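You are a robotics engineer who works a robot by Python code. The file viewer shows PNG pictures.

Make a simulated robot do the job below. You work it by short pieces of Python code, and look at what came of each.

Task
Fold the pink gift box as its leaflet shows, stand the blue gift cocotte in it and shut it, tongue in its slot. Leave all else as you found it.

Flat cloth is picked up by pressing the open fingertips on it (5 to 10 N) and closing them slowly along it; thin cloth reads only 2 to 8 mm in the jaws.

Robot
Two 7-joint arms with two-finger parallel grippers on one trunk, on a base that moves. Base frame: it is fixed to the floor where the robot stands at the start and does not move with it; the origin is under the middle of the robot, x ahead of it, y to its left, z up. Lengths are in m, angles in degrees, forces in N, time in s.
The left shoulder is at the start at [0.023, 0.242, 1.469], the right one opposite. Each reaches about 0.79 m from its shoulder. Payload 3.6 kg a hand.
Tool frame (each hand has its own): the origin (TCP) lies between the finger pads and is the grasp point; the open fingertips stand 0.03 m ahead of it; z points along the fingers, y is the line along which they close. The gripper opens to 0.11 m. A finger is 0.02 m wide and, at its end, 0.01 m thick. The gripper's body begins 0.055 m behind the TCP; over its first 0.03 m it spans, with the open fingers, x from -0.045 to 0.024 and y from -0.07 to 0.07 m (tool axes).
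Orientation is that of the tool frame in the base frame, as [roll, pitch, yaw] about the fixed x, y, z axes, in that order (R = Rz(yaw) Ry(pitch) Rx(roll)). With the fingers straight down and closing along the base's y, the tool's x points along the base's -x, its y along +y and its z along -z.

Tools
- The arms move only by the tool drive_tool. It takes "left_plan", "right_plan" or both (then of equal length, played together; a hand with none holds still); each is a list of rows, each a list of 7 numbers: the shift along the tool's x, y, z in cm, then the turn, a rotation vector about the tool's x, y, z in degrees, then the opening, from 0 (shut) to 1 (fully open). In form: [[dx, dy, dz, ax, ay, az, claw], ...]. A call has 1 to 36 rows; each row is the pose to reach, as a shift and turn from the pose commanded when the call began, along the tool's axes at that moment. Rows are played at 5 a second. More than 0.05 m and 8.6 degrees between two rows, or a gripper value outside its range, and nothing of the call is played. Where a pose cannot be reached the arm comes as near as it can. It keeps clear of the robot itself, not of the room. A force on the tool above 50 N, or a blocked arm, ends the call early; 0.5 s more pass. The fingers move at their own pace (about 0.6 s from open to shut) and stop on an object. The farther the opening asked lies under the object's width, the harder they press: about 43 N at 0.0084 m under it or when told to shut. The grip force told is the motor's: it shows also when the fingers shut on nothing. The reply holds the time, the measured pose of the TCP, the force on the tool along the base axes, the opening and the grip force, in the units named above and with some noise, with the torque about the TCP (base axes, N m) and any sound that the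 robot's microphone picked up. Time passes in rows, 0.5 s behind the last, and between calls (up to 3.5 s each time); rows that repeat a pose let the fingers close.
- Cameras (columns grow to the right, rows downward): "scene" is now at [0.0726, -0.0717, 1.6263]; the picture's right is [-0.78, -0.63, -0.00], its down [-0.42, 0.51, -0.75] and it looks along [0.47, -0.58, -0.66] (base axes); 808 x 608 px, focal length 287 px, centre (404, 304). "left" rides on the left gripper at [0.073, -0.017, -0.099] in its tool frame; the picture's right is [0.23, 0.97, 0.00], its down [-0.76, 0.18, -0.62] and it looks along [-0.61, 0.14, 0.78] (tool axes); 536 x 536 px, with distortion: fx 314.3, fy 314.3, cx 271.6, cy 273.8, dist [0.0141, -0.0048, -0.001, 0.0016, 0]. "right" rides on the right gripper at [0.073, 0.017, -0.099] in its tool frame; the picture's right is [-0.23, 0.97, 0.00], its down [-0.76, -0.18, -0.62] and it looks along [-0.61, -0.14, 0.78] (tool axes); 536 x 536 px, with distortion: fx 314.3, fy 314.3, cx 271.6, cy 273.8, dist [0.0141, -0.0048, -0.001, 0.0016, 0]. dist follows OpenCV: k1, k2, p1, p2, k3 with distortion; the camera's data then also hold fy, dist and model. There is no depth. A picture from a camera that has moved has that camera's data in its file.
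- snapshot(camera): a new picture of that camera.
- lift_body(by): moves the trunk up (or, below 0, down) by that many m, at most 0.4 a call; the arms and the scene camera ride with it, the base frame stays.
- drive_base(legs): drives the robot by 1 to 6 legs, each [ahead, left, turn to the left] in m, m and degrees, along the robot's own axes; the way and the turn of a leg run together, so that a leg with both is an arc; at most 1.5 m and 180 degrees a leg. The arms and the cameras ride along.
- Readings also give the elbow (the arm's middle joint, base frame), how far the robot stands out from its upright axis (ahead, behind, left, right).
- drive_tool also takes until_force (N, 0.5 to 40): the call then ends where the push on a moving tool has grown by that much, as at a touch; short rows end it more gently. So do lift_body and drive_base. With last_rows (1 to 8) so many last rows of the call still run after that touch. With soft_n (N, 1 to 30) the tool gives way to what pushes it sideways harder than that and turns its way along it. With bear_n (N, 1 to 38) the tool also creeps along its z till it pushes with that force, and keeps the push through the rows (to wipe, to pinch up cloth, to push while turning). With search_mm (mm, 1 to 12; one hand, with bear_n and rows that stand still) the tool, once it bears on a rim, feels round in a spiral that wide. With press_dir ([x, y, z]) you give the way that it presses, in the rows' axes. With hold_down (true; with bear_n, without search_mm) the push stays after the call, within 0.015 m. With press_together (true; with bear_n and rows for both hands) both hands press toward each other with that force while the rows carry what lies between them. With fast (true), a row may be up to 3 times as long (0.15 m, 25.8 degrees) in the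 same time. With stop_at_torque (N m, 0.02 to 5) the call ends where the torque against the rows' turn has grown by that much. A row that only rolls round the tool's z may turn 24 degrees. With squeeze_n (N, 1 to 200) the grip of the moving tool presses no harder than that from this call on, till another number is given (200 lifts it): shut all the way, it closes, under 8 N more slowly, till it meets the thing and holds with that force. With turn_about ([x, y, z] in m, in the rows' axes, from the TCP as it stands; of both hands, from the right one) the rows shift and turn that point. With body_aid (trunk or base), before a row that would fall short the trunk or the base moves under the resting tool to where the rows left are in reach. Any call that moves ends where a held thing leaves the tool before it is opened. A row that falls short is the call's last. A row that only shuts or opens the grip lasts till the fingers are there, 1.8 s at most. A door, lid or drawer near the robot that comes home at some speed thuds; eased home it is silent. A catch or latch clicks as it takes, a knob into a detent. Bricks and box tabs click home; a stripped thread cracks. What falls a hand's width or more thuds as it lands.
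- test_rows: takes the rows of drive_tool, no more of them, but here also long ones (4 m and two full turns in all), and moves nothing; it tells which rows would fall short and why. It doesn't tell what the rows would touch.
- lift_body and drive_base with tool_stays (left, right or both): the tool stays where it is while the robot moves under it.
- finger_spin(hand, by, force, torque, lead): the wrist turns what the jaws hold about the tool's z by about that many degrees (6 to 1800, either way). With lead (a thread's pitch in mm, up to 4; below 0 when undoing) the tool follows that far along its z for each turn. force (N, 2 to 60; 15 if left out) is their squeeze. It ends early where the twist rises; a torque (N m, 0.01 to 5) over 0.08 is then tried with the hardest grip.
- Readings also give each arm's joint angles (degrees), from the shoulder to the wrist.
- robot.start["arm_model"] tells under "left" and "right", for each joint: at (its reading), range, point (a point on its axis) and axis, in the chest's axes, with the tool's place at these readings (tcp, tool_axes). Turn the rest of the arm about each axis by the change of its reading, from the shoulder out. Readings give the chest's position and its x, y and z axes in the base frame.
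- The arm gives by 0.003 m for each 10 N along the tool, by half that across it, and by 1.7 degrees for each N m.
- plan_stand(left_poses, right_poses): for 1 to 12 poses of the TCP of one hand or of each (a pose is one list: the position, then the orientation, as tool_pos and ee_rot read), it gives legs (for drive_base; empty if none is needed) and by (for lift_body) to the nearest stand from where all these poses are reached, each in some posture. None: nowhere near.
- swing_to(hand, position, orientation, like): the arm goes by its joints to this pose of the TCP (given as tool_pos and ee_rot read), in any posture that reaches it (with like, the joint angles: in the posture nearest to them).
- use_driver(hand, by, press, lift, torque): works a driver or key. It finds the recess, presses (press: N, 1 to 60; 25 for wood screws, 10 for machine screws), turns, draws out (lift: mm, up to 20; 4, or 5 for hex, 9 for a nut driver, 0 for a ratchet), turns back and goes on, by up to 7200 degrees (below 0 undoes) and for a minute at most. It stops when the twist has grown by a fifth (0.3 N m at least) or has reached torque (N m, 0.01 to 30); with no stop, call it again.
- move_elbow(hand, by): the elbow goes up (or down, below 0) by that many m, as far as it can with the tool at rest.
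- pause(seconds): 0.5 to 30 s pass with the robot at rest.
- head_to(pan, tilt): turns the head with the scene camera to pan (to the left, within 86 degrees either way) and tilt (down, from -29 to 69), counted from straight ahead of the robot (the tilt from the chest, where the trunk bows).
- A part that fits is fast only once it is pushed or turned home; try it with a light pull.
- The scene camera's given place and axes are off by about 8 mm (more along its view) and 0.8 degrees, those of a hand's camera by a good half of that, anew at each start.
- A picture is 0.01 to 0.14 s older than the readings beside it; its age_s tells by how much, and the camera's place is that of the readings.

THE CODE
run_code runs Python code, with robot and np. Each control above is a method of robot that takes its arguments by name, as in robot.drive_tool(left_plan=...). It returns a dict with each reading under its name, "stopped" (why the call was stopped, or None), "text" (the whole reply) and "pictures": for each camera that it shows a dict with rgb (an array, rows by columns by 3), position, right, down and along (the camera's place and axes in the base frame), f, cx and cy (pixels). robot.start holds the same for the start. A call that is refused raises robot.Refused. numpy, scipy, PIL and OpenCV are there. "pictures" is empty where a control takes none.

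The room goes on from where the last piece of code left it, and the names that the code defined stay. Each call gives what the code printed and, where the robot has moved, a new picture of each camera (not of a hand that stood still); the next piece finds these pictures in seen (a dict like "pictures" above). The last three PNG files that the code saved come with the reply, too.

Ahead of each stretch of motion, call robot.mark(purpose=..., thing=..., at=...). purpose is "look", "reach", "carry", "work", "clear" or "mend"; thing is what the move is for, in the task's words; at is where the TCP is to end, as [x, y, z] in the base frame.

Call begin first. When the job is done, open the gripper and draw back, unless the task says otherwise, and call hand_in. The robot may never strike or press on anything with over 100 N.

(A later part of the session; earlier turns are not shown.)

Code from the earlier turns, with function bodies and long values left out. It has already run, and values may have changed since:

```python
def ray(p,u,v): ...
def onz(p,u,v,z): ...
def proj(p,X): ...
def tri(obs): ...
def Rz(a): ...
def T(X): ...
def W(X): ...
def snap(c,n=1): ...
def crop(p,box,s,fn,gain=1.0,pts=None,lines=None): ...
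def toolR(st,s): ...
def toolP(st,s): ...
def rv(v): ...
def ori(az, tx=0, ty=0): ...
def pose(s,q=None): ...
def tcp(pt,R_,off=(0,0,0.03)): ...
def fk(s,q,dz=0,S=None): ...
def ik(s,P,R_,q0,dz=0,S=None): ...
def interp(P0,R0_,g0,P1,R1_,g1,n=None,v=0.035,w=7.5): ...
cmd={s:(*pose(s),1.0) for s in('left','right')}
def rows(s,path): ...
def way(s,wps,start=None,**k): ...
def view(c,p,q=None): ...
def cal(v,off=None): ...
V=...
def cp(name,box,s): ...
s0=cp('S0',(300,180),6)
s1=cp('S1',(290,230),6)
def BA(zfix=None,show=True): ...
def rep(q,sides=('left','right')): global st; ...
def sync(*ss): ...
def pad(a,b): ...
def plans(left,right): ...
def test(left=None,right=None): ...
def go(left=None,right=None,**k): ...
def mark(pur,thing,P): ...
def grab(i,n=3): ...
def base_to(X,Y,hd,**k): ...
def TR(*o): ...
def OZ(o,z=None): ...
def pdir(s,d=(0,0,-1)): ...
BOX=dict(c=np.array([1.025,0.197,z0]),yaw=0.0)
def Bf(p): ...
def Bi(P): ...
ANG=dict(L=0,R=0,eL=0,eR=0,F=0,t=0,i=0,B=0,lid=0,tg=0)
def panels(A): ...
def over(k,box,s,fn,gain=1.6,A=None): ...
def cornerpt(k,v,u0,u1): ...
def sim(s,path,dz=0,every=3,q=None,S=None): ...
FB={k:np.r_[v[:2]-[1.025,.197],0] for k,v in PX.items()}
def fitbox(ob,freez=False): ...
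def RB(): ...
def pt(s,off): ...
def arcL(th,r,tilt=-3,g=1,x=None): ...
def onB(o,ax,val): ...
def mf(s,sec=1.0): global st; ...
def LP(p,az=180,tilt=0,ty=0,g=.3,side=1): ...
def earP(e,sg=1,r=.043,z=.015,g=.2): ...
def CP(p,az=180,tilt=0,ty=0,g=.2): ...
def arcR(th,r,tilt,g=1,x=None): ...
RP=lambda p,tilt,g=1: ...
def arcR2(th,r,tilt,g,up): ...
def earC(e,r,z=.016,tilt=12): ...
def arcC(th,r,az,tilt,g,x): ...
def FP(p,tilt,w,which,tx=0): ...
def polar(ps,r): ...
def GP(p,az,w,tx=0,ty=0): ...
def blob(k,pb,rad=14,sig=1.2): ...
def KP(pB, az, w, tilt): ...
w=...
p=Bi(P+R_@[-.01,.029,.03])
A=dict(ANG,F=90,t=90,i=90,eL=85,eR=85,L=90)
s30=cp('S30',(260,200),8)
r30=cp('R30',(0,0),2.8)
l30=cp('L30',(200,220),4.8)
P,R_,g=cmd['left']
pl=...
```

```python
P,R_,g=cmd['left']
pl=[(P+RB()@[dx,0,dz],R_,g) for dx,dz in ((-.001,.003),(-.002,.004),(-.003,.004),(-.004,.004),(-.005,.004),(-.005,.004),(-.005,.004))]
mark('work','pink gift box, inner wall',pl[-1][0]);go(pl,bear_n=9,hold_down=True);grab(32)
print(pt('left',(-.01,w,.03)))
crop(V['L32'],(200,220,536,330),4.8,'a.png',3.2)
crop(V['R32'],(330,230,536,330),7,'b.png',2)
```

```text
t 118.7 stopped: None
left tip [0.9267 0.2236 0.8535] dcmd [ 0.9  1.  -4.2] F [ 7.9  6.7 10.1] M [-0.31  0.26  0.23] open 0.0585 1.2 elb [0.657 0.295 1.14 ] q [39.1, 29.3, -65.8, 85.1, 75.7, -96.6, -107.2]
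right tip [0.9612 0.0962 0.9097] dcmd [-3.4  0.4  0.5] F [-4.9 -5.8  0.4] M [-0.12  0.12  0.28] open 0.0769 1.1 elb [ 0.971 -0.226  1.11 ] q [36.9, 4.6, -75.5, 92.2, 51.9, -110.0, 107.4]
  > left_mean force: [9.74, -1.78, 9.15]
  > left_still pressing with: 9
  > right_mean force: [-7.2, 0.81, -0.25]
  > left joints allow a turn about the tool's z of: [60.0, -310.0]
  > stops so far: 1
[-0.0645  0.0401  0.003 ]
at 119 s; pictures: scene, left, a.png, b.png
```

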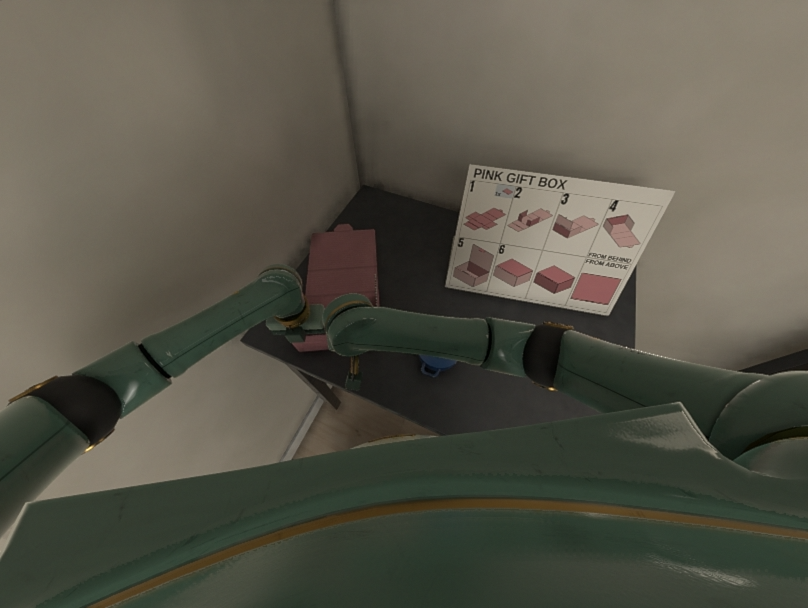

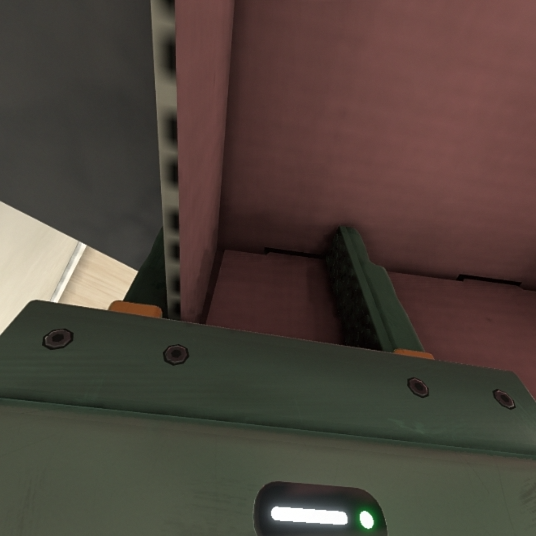

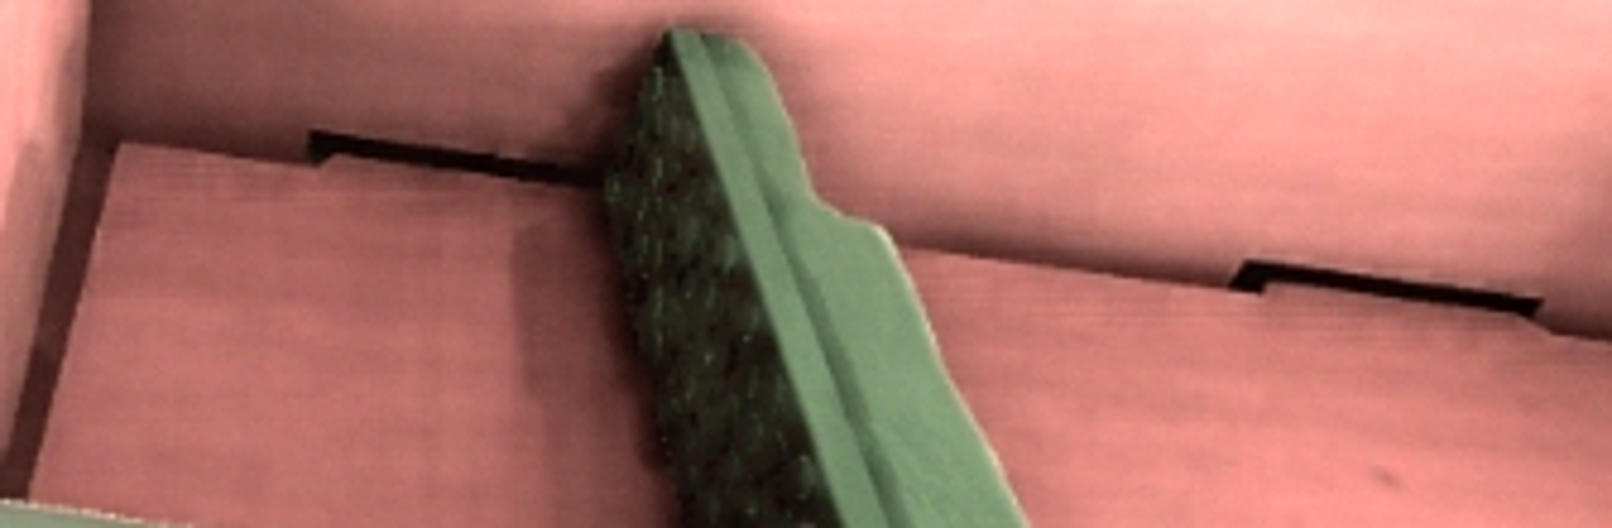

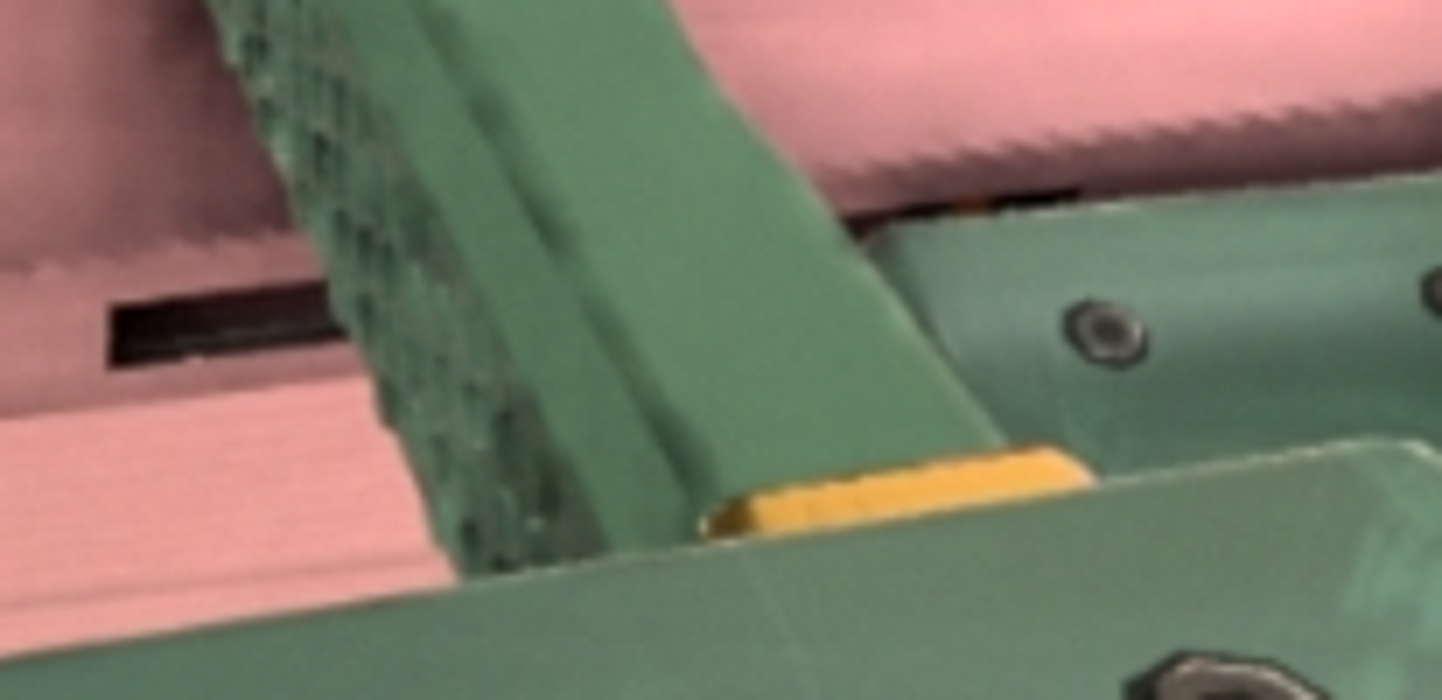

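```python
mark('work','pink gift box, inner wall',cmd['left'][0]);go([cmd['left']]*5,bear_n=28,hold_down=True);grab(33)
print(pt('left',(-.01,w,.03)),pt('left',(.01,w,.03)),pt('left',(0,-w,.03)))
crop(V['L33'],(200,220,536,330),4.8,'a.png',3.2)
crop(V['R33'],(170,230,536,350),4.4,'b.png',2)
```

```text
t 119.9 stopped: None
left tip [0.9259 0.2226 0.8529] dcmd [-0.7 -0.9 -0.6] F [ 4.5  6.4 29.9] M [-0.53  0.42  0.29] open 0.0585 0.9 elb [0.655 0.291 1.141] q [39.1, 29.1, -65.7, 84.4, 75.7, -96.3, -107.7]
right tip [0.9611 0.0959 0.9098] dcmd [-3.5  0.1  0.6] F [-3.2 -1.8 -1.3] M [-0.07  0.08  0.19] open 0.0768 0.5 elb [ 0.971 -0.226  1.11 ] q [37.0, 4.6, -75.5, 92.0, 51.7, -109.8, 107.4]
  > left_mean force: [8.76, 0.09, 23.75]
  > left_still pressing with: 28
  > right_mean force: [-5.5, 0.55, -0.28]
  > left joints allow a turn about the tool's z of: [60.0, -310.0]
  > stops so far: 1
[-0.0657  0.0396  0.0024] [-0.0457  0.0385  0.0023] [-0.0526  0.0973  0.002 ]
at 120 s; pictures: scene, a.png, b.png
```

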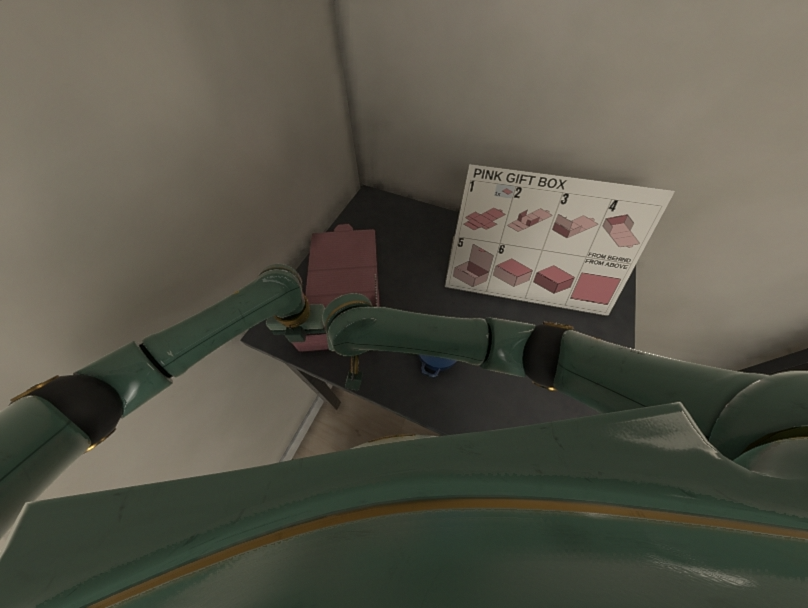

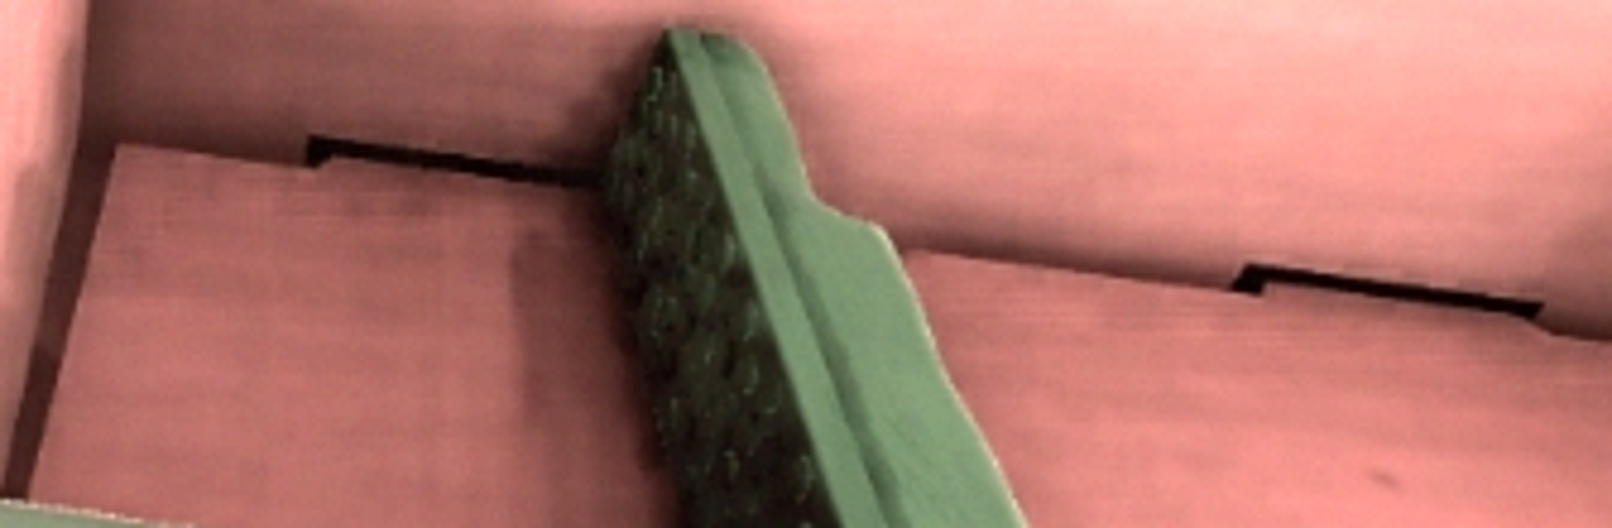

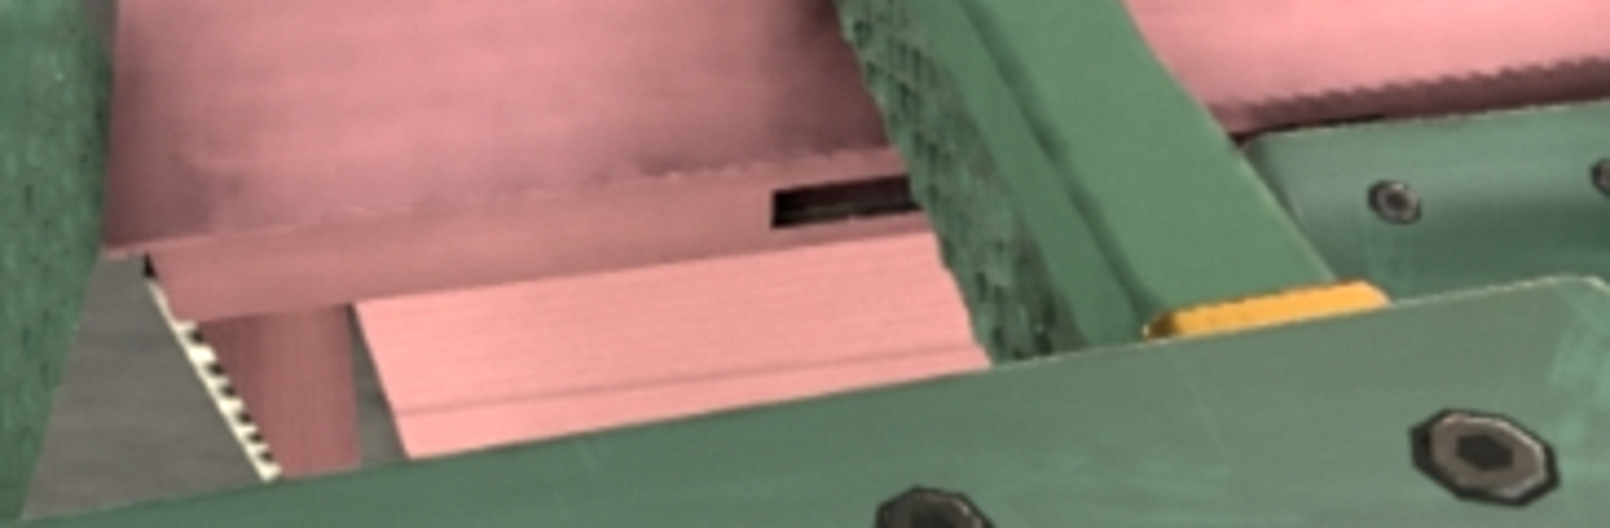

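```python
l33=cp('L33',(200,220),4.8);r33=cp('R33',(170,230),4.4)
fitbox([([-.062,.071,.001],l33(310,134)),([-.062,-.0347,.001],l33(1250,264)),([-.062,-.071,.001],l33(1546,303)),([-.073,-.0297,.0865],r33(772,209)),('lidR',('S33',375.2,229.6))])
def TP(p,az,tilt,g,off=(.01,0,.03)):
    R_=RB()@ori(az)@rv([0,-tilt,0]);return (tcp(Bf(p),R_,off),R_,g)
P,R_,g=cmd['right']
pr=way('right',[(P+RB()@[-.012,-.003,.008],R_,g,1),(P+RB()@[-.012,-.003,.036],R_,.55,2),(*TP([-.071,-.06,.098],183,12,0),3),(*TP([-.070,-.06,.092],183,12,0),1)])
if test(right=pr):
    mark('reach','pink gift box, inner wall',pr[-1][0]);go(right=pr)
    mark('work','pink gift box, inner wall',pr[-1][0]-[0,0,.006]);go(right=[cmd['right']]*6,bear_n=18);grab(34)
    print(pt('right',(.01,0,.03)))
    crop(V['L34'],(200,220,536,330),4.8,'a.png',3.2)
    crop(V['R34'],(100,130,536,350),3.6,'b.png',2)
```

```text
[ 1.0035  0.1861 28.3247  0.8507] [-0.  -0.1  0.5 -0.2  0.8  0.1  0.8 -1.2  0.   0.6  0. ]
test: every row is in reach
t 122.3 stopped: None
left tip [0.9247 0.2221 0.8527] dcmd [-1.3 -0.4 -0.2] F [ 0.3  3.8 26.7] M [-0.52  0.26  0.01] open 0.0587 1.0 elb [0.654 0.294 1.14 ] q [39.0, 29.4, -65.7, 85.1, 75.8, -96.1, -108.3]
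right tip [0.9777 0.1055 0.945 ] dcmd [-1.2  0.4  0.2] F [ 0.7 -0.3 -0.4] M [0.01 0.   0.01] open 0.0003 30.7 elb [ 0.976 -0.201  1.124] q [40.1, 0.8, -66.9, 88.5, 65.9, -121.3, 110.2]
  > left_still pressing with: 28
  > right joints allow a turn about the tool's z of: [70.0, -250.0]
  > stops so far: 1
t 123.7 stopped: None
left tip [0.9247 0.222  0.8524] dcmd [-1.4 -0.5 -0.5] F [ 1.6  7.5 28.7] M [-0.61  0.14  0.06] open 0.0584 0.9 elb [0.65  0.295 1.141] q [38.9, 29.4, -65.6, 84.9, 75.5, -95.6, -108.6]
right tip [0.9794 0.1064 0.9379] dcmd [ 0.5  1.4 -6.9] F [-1.  -5.8 17.3] M [-0.2   0.13  0.01] open 0.0003 29.5 elb [ 0.976 -0.201  1.126] q [40.1, 0.6, -67.2, 86.7, 64.5, -119.1, 108.5]
  > left_mean force: [5.53, 2.04, 26.58]
  > left_still pressing with: 28
  > right_mean force: [-4.02, -2.0, 12.59]
  > right joints allow a turn about the tool's z of: [70.0, -240.0]
  > heard: click, click
  > stops so far: 1
[-0.0689 -0.0591  0.0851]
at 124 s; pictures: scene, right, a.png, b.png
```

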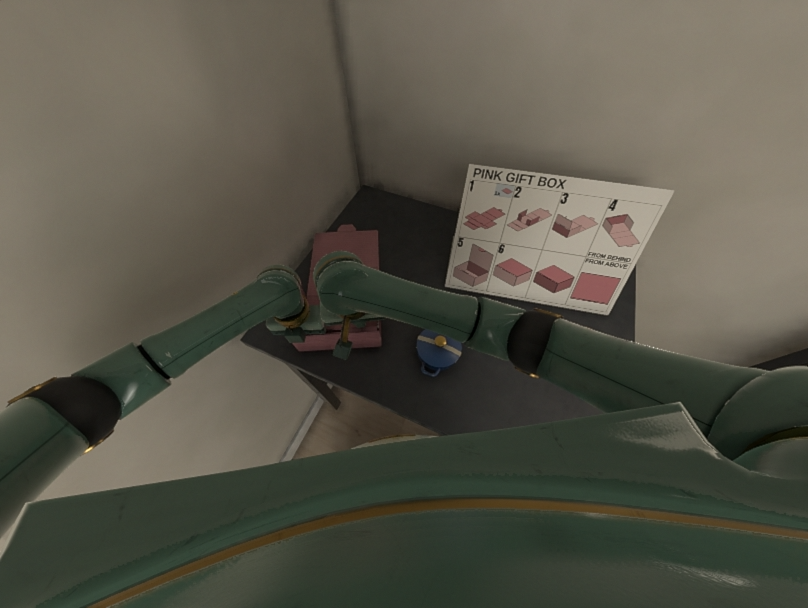

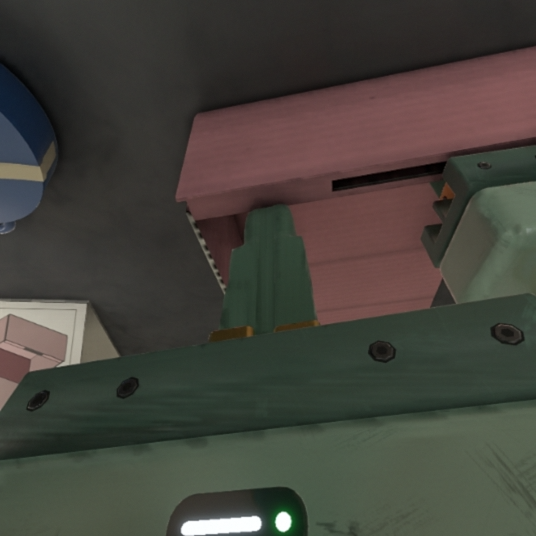

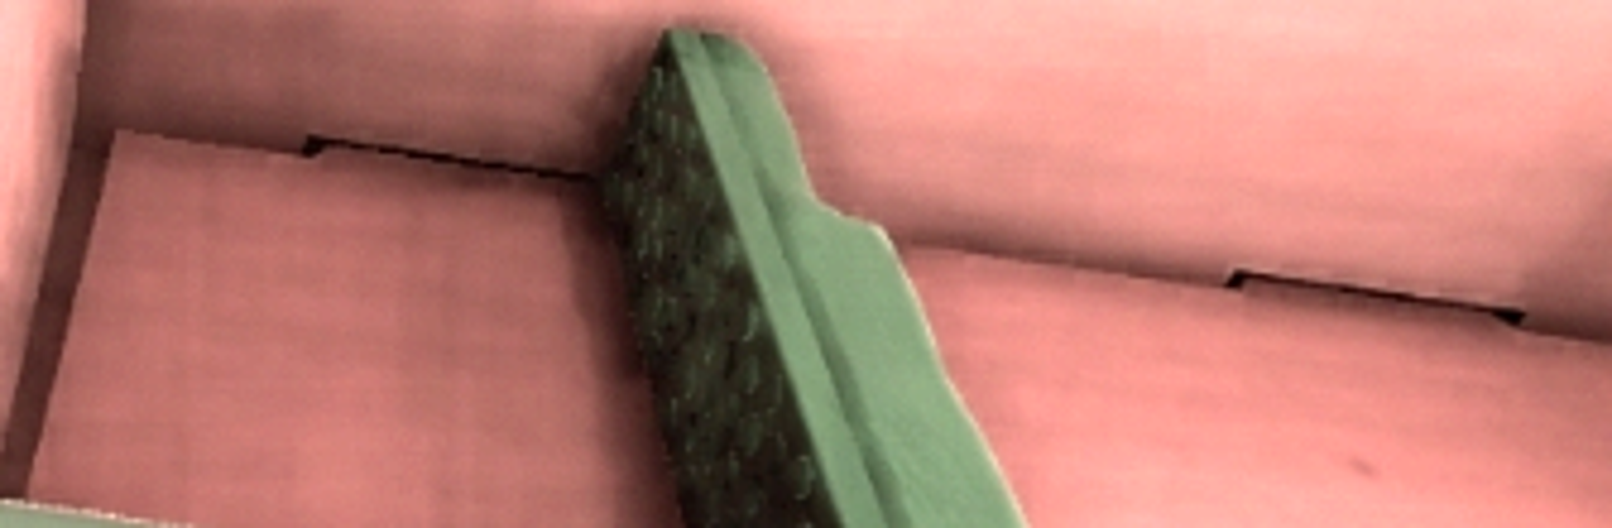

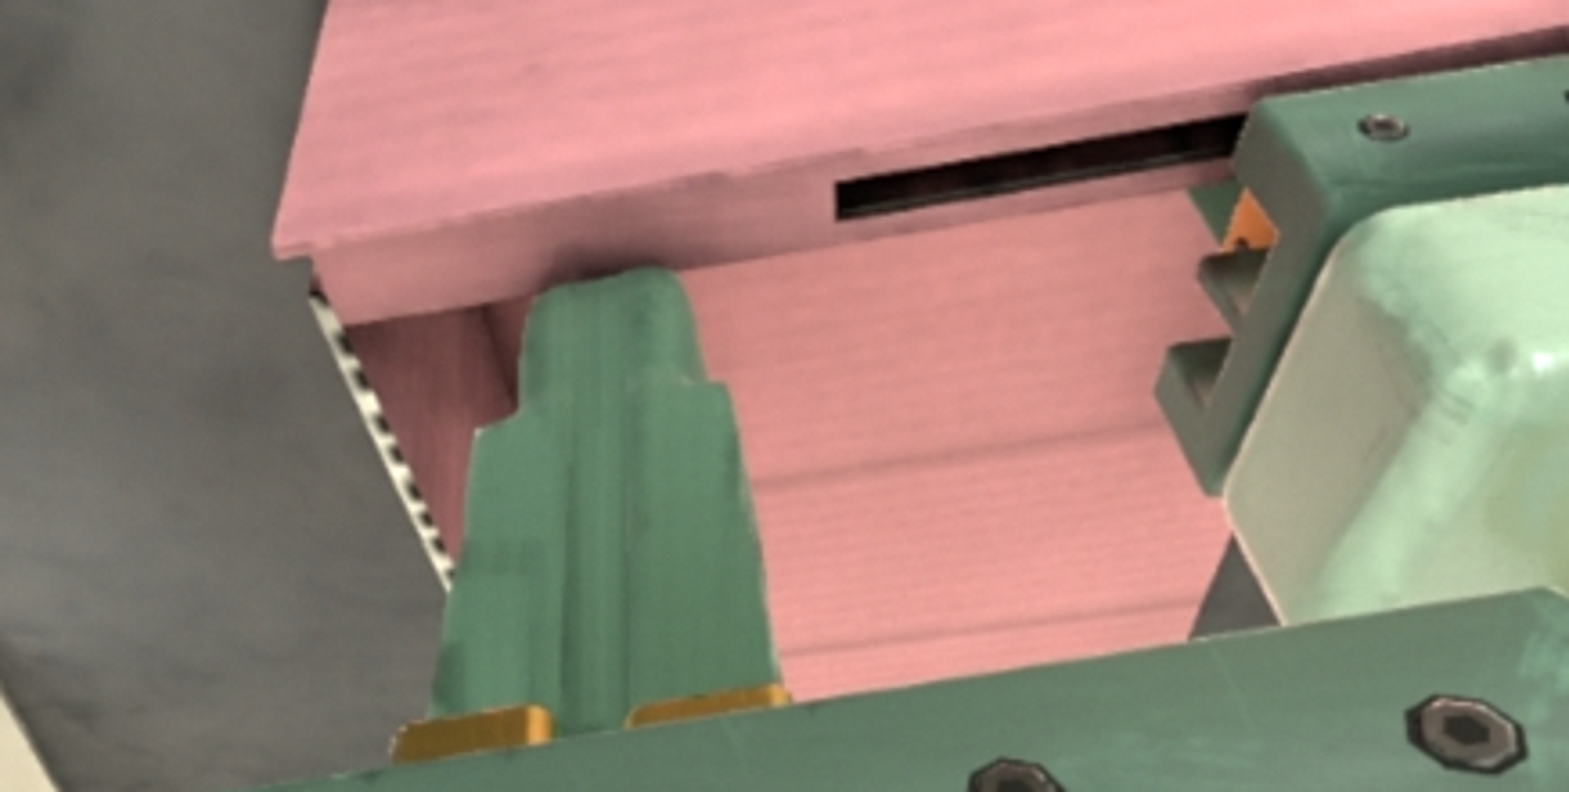

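```python
for s,dz in(('left',.011),('right',.008)):
    P,R_,g=cmd[s];cmd[s]=(pose(s)[0]-[0,0,dz]-(RB()@[.003,0,0] if s=='left' else 0),R_,g)
BOX['yaw']=27.2
P,R_,g=cmd['left']
pl=way('left',[(P+RB()@[.008,.004,.02],R_,.58,2),(P+RB()@[.012,.004,.105],R_,.58,4),(*CP([-.0725,.045,.105],90,g=.4),11)])
P,R_,g=cmd['right']
pr=way('right',[(P+[0,0,.03],R_,0,2),(*CP([-.01,-.19,.15],165,50,g=.4),15)])
sim('left',pl,every=4);sim('right',pr,every=6)
if test(pl,pr):
    mark('clear','pink gift box, inner wall',pl[-1][0]);go(pl,pr);grab(35)
    ANG.update(L=89,R=89,eL=88,eR=88,F=90,t=90,i=88)
    over('L35',(0,0,536,400),2.8,'a.png',1.8);crop(V['S35'],(270,210,430,370),8,'b.png',1.6)
TR(s0(688,522),s1(1058,416));TR(s0(640,395),s1(1027,127));TR(s0(652,112),('S1',460+163/8,190+40/8));TR(s0(1195,472),('S1',460+1153/8,190+895/8))
```

```text
left 3 [  43.   32.  -65.   91.   83. -104. -102.] err 0.0 elb [0.654 0.309 1.163] wr [0.93  0.231 1.124]
left 7 [  48.   35.  -67.   98.   91. -110.  -78.] err 0.1 elb [0.658 0.325 1.184] wr [0.929 0.225 1.168]
left 11 [  49.   35.  -68.  101.   91. -110.  -41.] err 0.1 elb [0.659 0.325 1.184] wr [0.924 0.211 1.171]
left 15 [  49.   34.  -70.  103.   91. -111.   -4.] err 0.1 elb [0.661 0.326 1.186] wr [0.92  0.197 1.175]
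left 16 [  50.   34.  -71.  104.   92. -111.    5.] err 0.2 elb [0.661 0.326 1.186] wr [0.918 0.193 1.176]
right 5 [  38.   11.  -57.   98.   72. -112.  103.] err 0.0 elb [ 0.999 -0.259  1.12 ] wr [1.004 0.024 1.181]
right 11 [ 28.  21. -37. 100.  85. -98.  85.] err 0.1 elb [ 0.991 -0.33   1.105] wr [ 1.094 -0.066  1.169]
right 16 [  20.   20.  -18.   94.  101. -101.   73.] err 0.1 elb [ 0.966 -0.347  1.09 ] wr [ 1.159 -0.137  1.142]
test: every row is in reach
t 128.2 stopped: None
left tip [0.9198 0.1941 0.9538] dcmd [ 1.2  0.8 -1.9] F [ 0.1 -0.2  0.9] M [ 0.03 -0.02  0.01] open 0.0451 0.0 elb [0.66  0.322 1.177] q [47.5, 34.1, -68.6, 105.0, 90.6, -113.6, 5.4]
right tip [1.082  0.0141 1.0035] dcmd [0.6 1.6 2.8] F [ 0.1  0.2 -0.7] M [-0.01 -0.02 -0.01] open 0.0444 0.0 elb [ 1.    -0.375  1.111] q [24.3, 28.7, -28.9, 95.3, 103.7, -87.8, 71.2]
  > left joints allow a turn about the tool's z of: [170.0, -160.0]
  > right joints allow a turn about the tool's z of: [100.0, -250.0]
  > stops so far: 1
[ 1.2005 -0.0216  0.8553] [[-0.4, 0.1], [0.6, 0.0]]
[1.3944 0.0161 0.8511] [[-0.3, 0.0], [0.4, -0.0]]
[1.3491 0.0086 1.1153] [[-0.1, 0.0], [0.1, -0.0]]
[ 1.2858 -0.4341  0.8502] [[-0.0, 0.0], [0.1, -0.0]]
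at 128 s; pictures: scene, right, left, a.png, b.png
```

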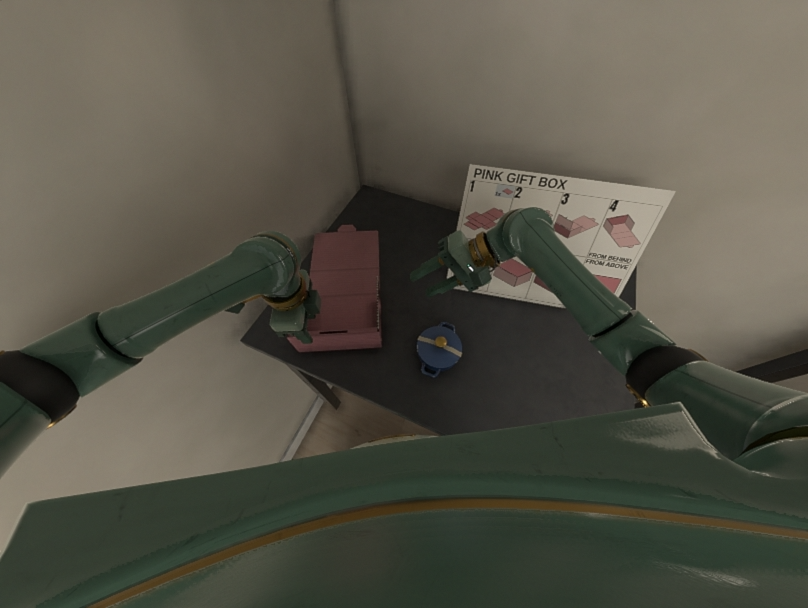

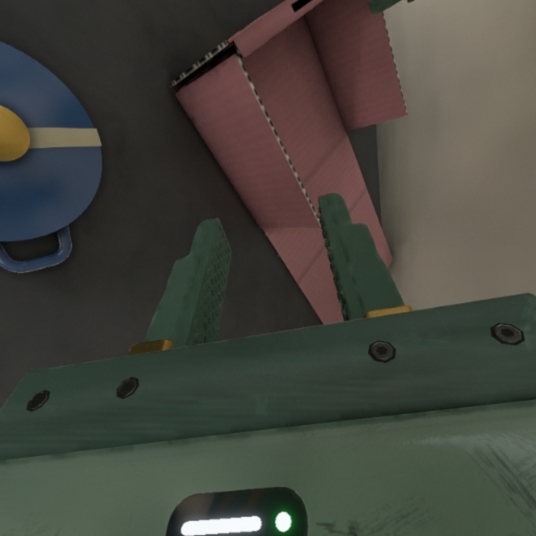

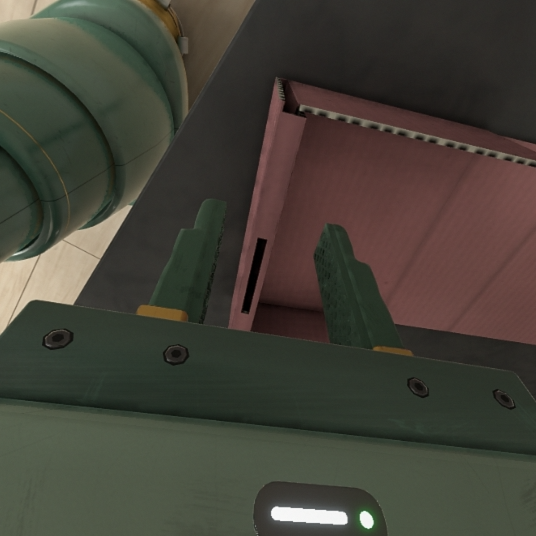

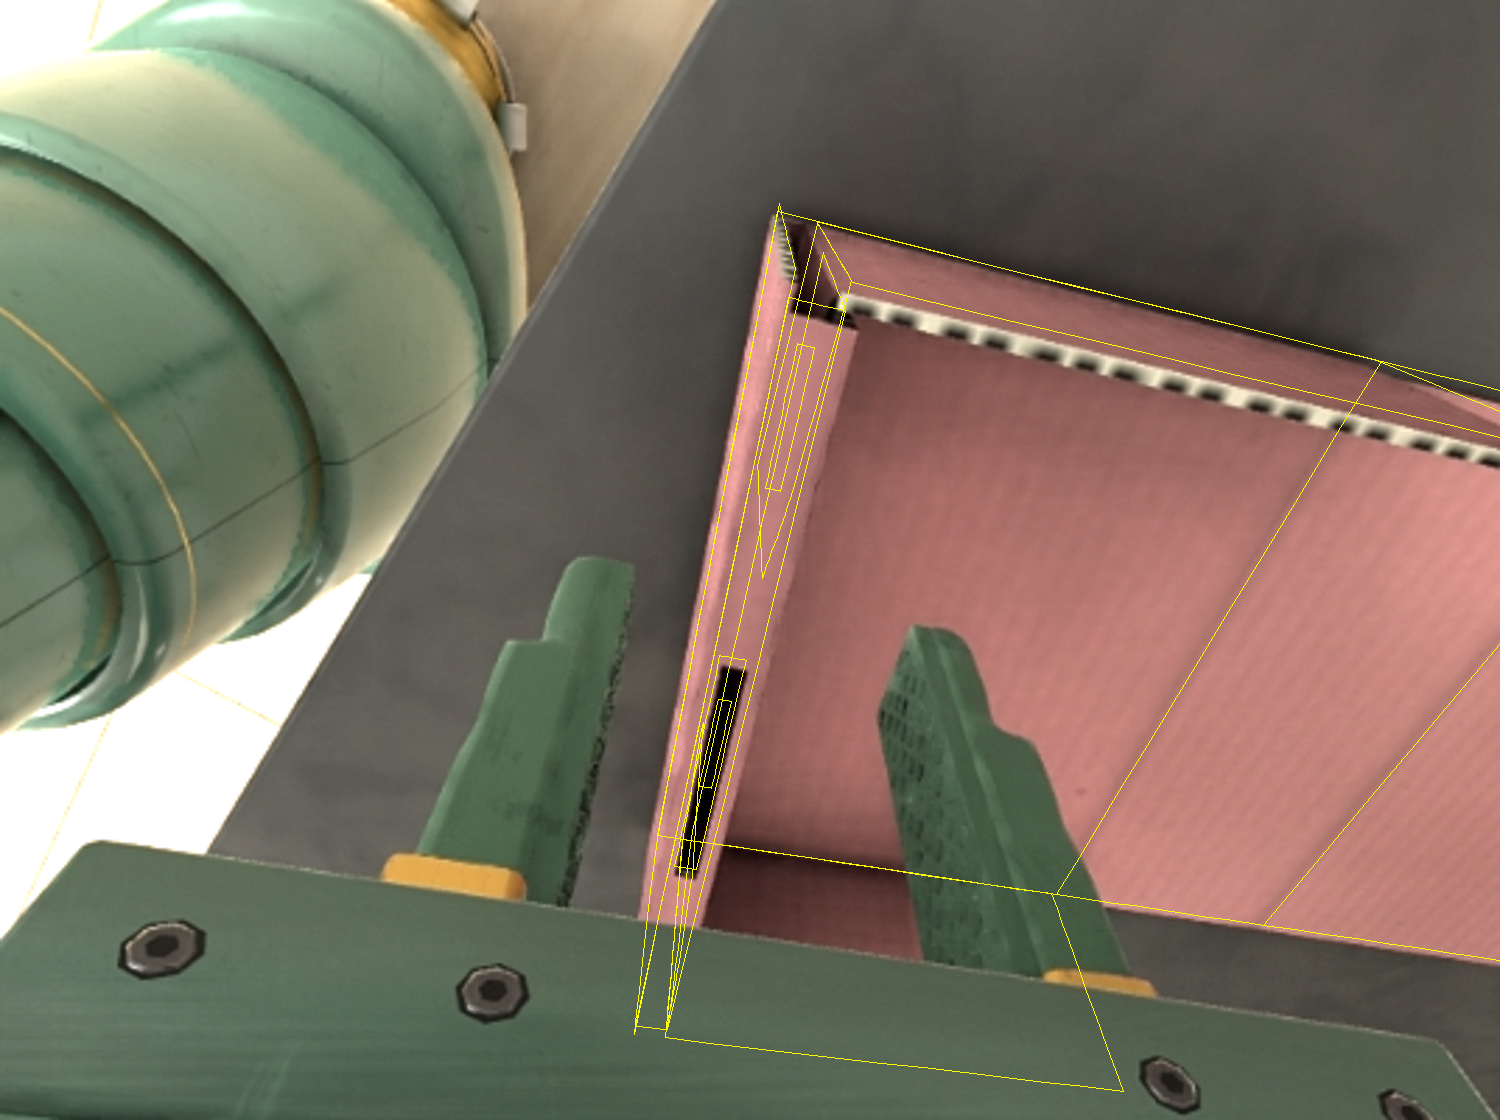

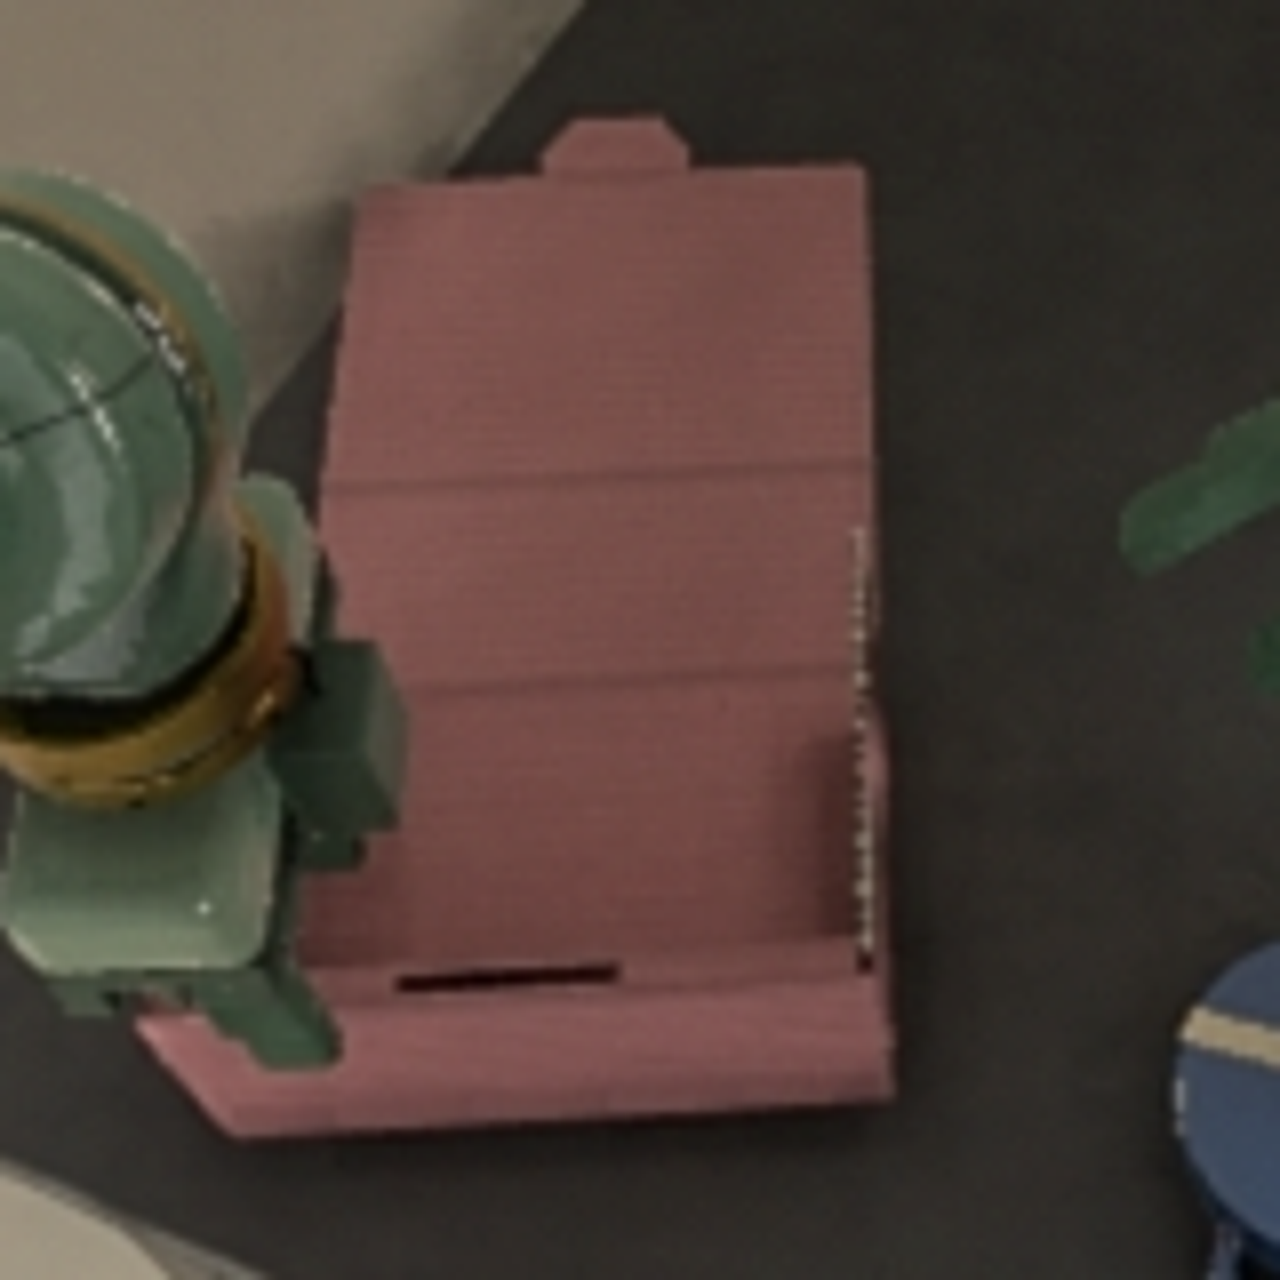

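```python
sync()
grab(36)
crop(V['S36'],(0,0,808,608),1.6,'s.png',1.4)
crop(V['L36'],(0,0,536,536),1.6,'l.png',1.4)
crop(V['R36'],(0,0,536,536),1.6,'r.png',1.4)
```

```text
at 128 s; pictures: s.png, l.png, r.png
```

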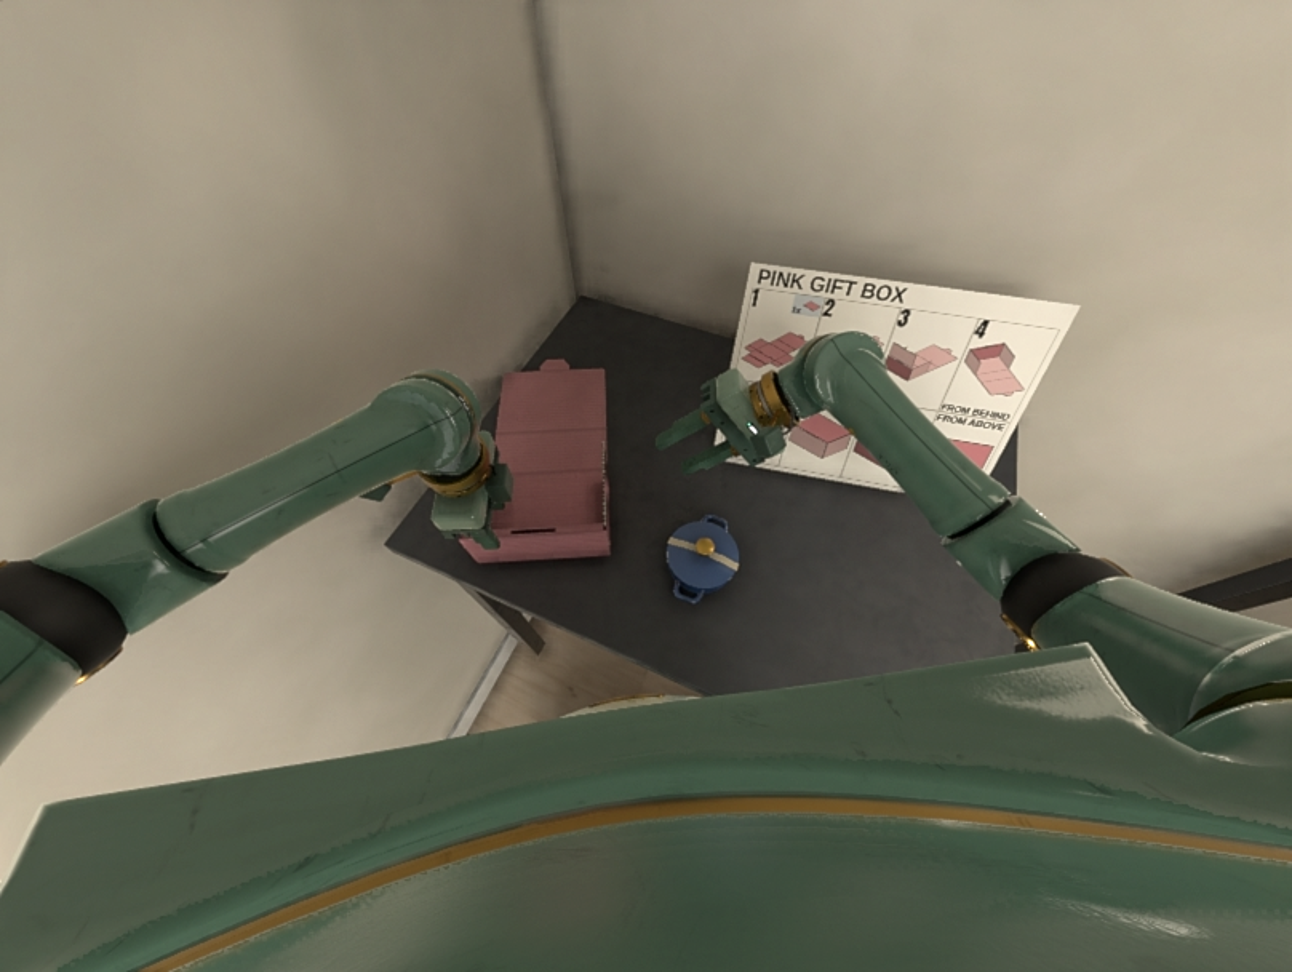

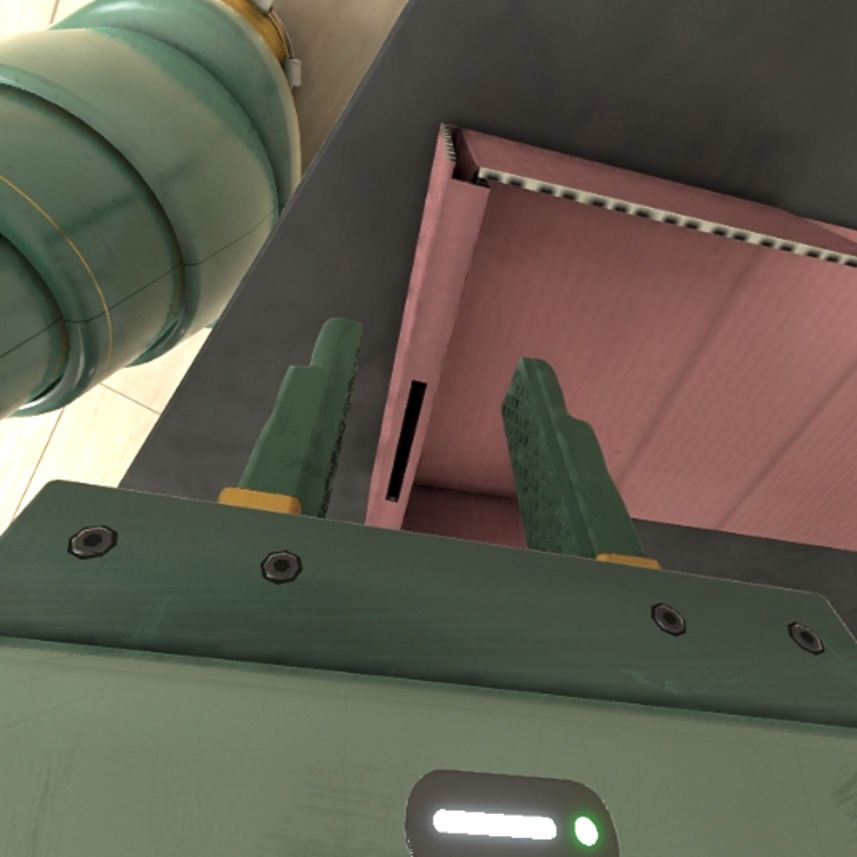

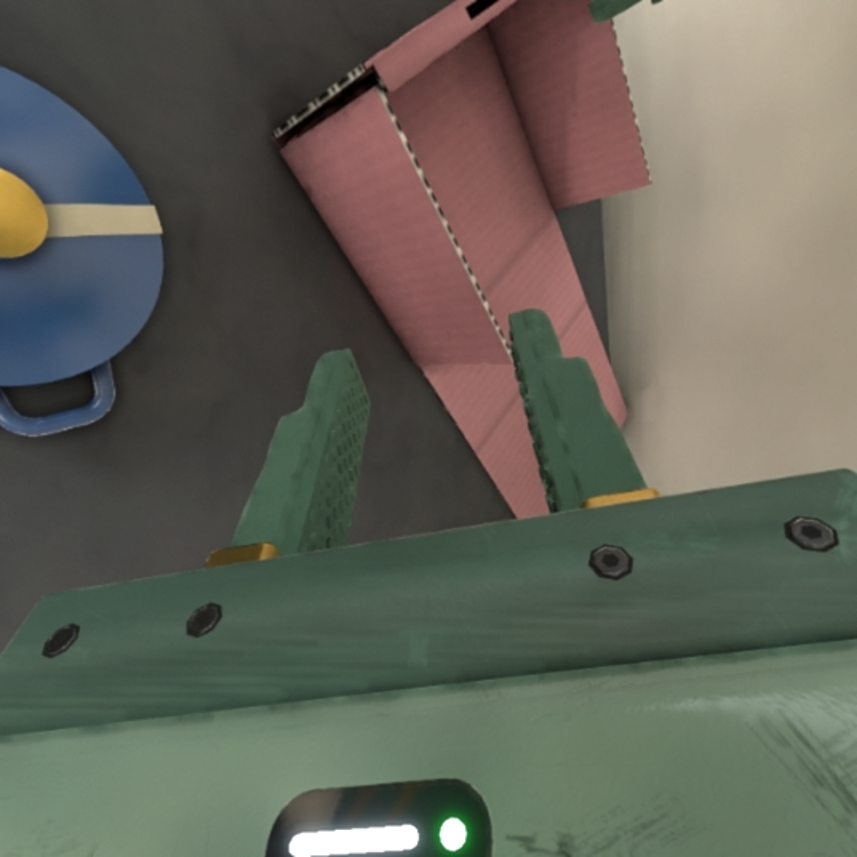

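```python
v=V['S1']
uv=proj(v,np.array([[1.2005,-.022,.85],[1.286,-.434,.85],[1.349,.009,1.115],[1.434,-.403,1.115]]));print(uv)
x0,y0=uv.min(0).astype(int)-5;x1,y1=uv.max(0).astype(int)+5
crop(v,(x0,y0,x1,y1),5,'s.png',1.1)
v=V['S0']
uv=proj(v,np.array([[1.2005,-.022,.85],[1.286,-.434,.85],[1.349,.009,1.115],[1.434,-.403,1.115]]));print(uv)
x0,y0=uv.min(0).astype(int)-5;x1,y1=uv.max(0).astype(int)+5
crop(v,(x0,y0,x1,y1),8,'l.png',1.1)
```

```text
[[466.7552 300.271 ]
 [604.0831 301.8229]
 [480.3055 195.0779]
 [645.4894 196.8262]]
[[414.3139 268.0085]
 [499.0802 258.6982]
 [408.4957 198.7459]
 [497.9163 192.1381]]
at 128 s; pictures: s.png, l.png
```

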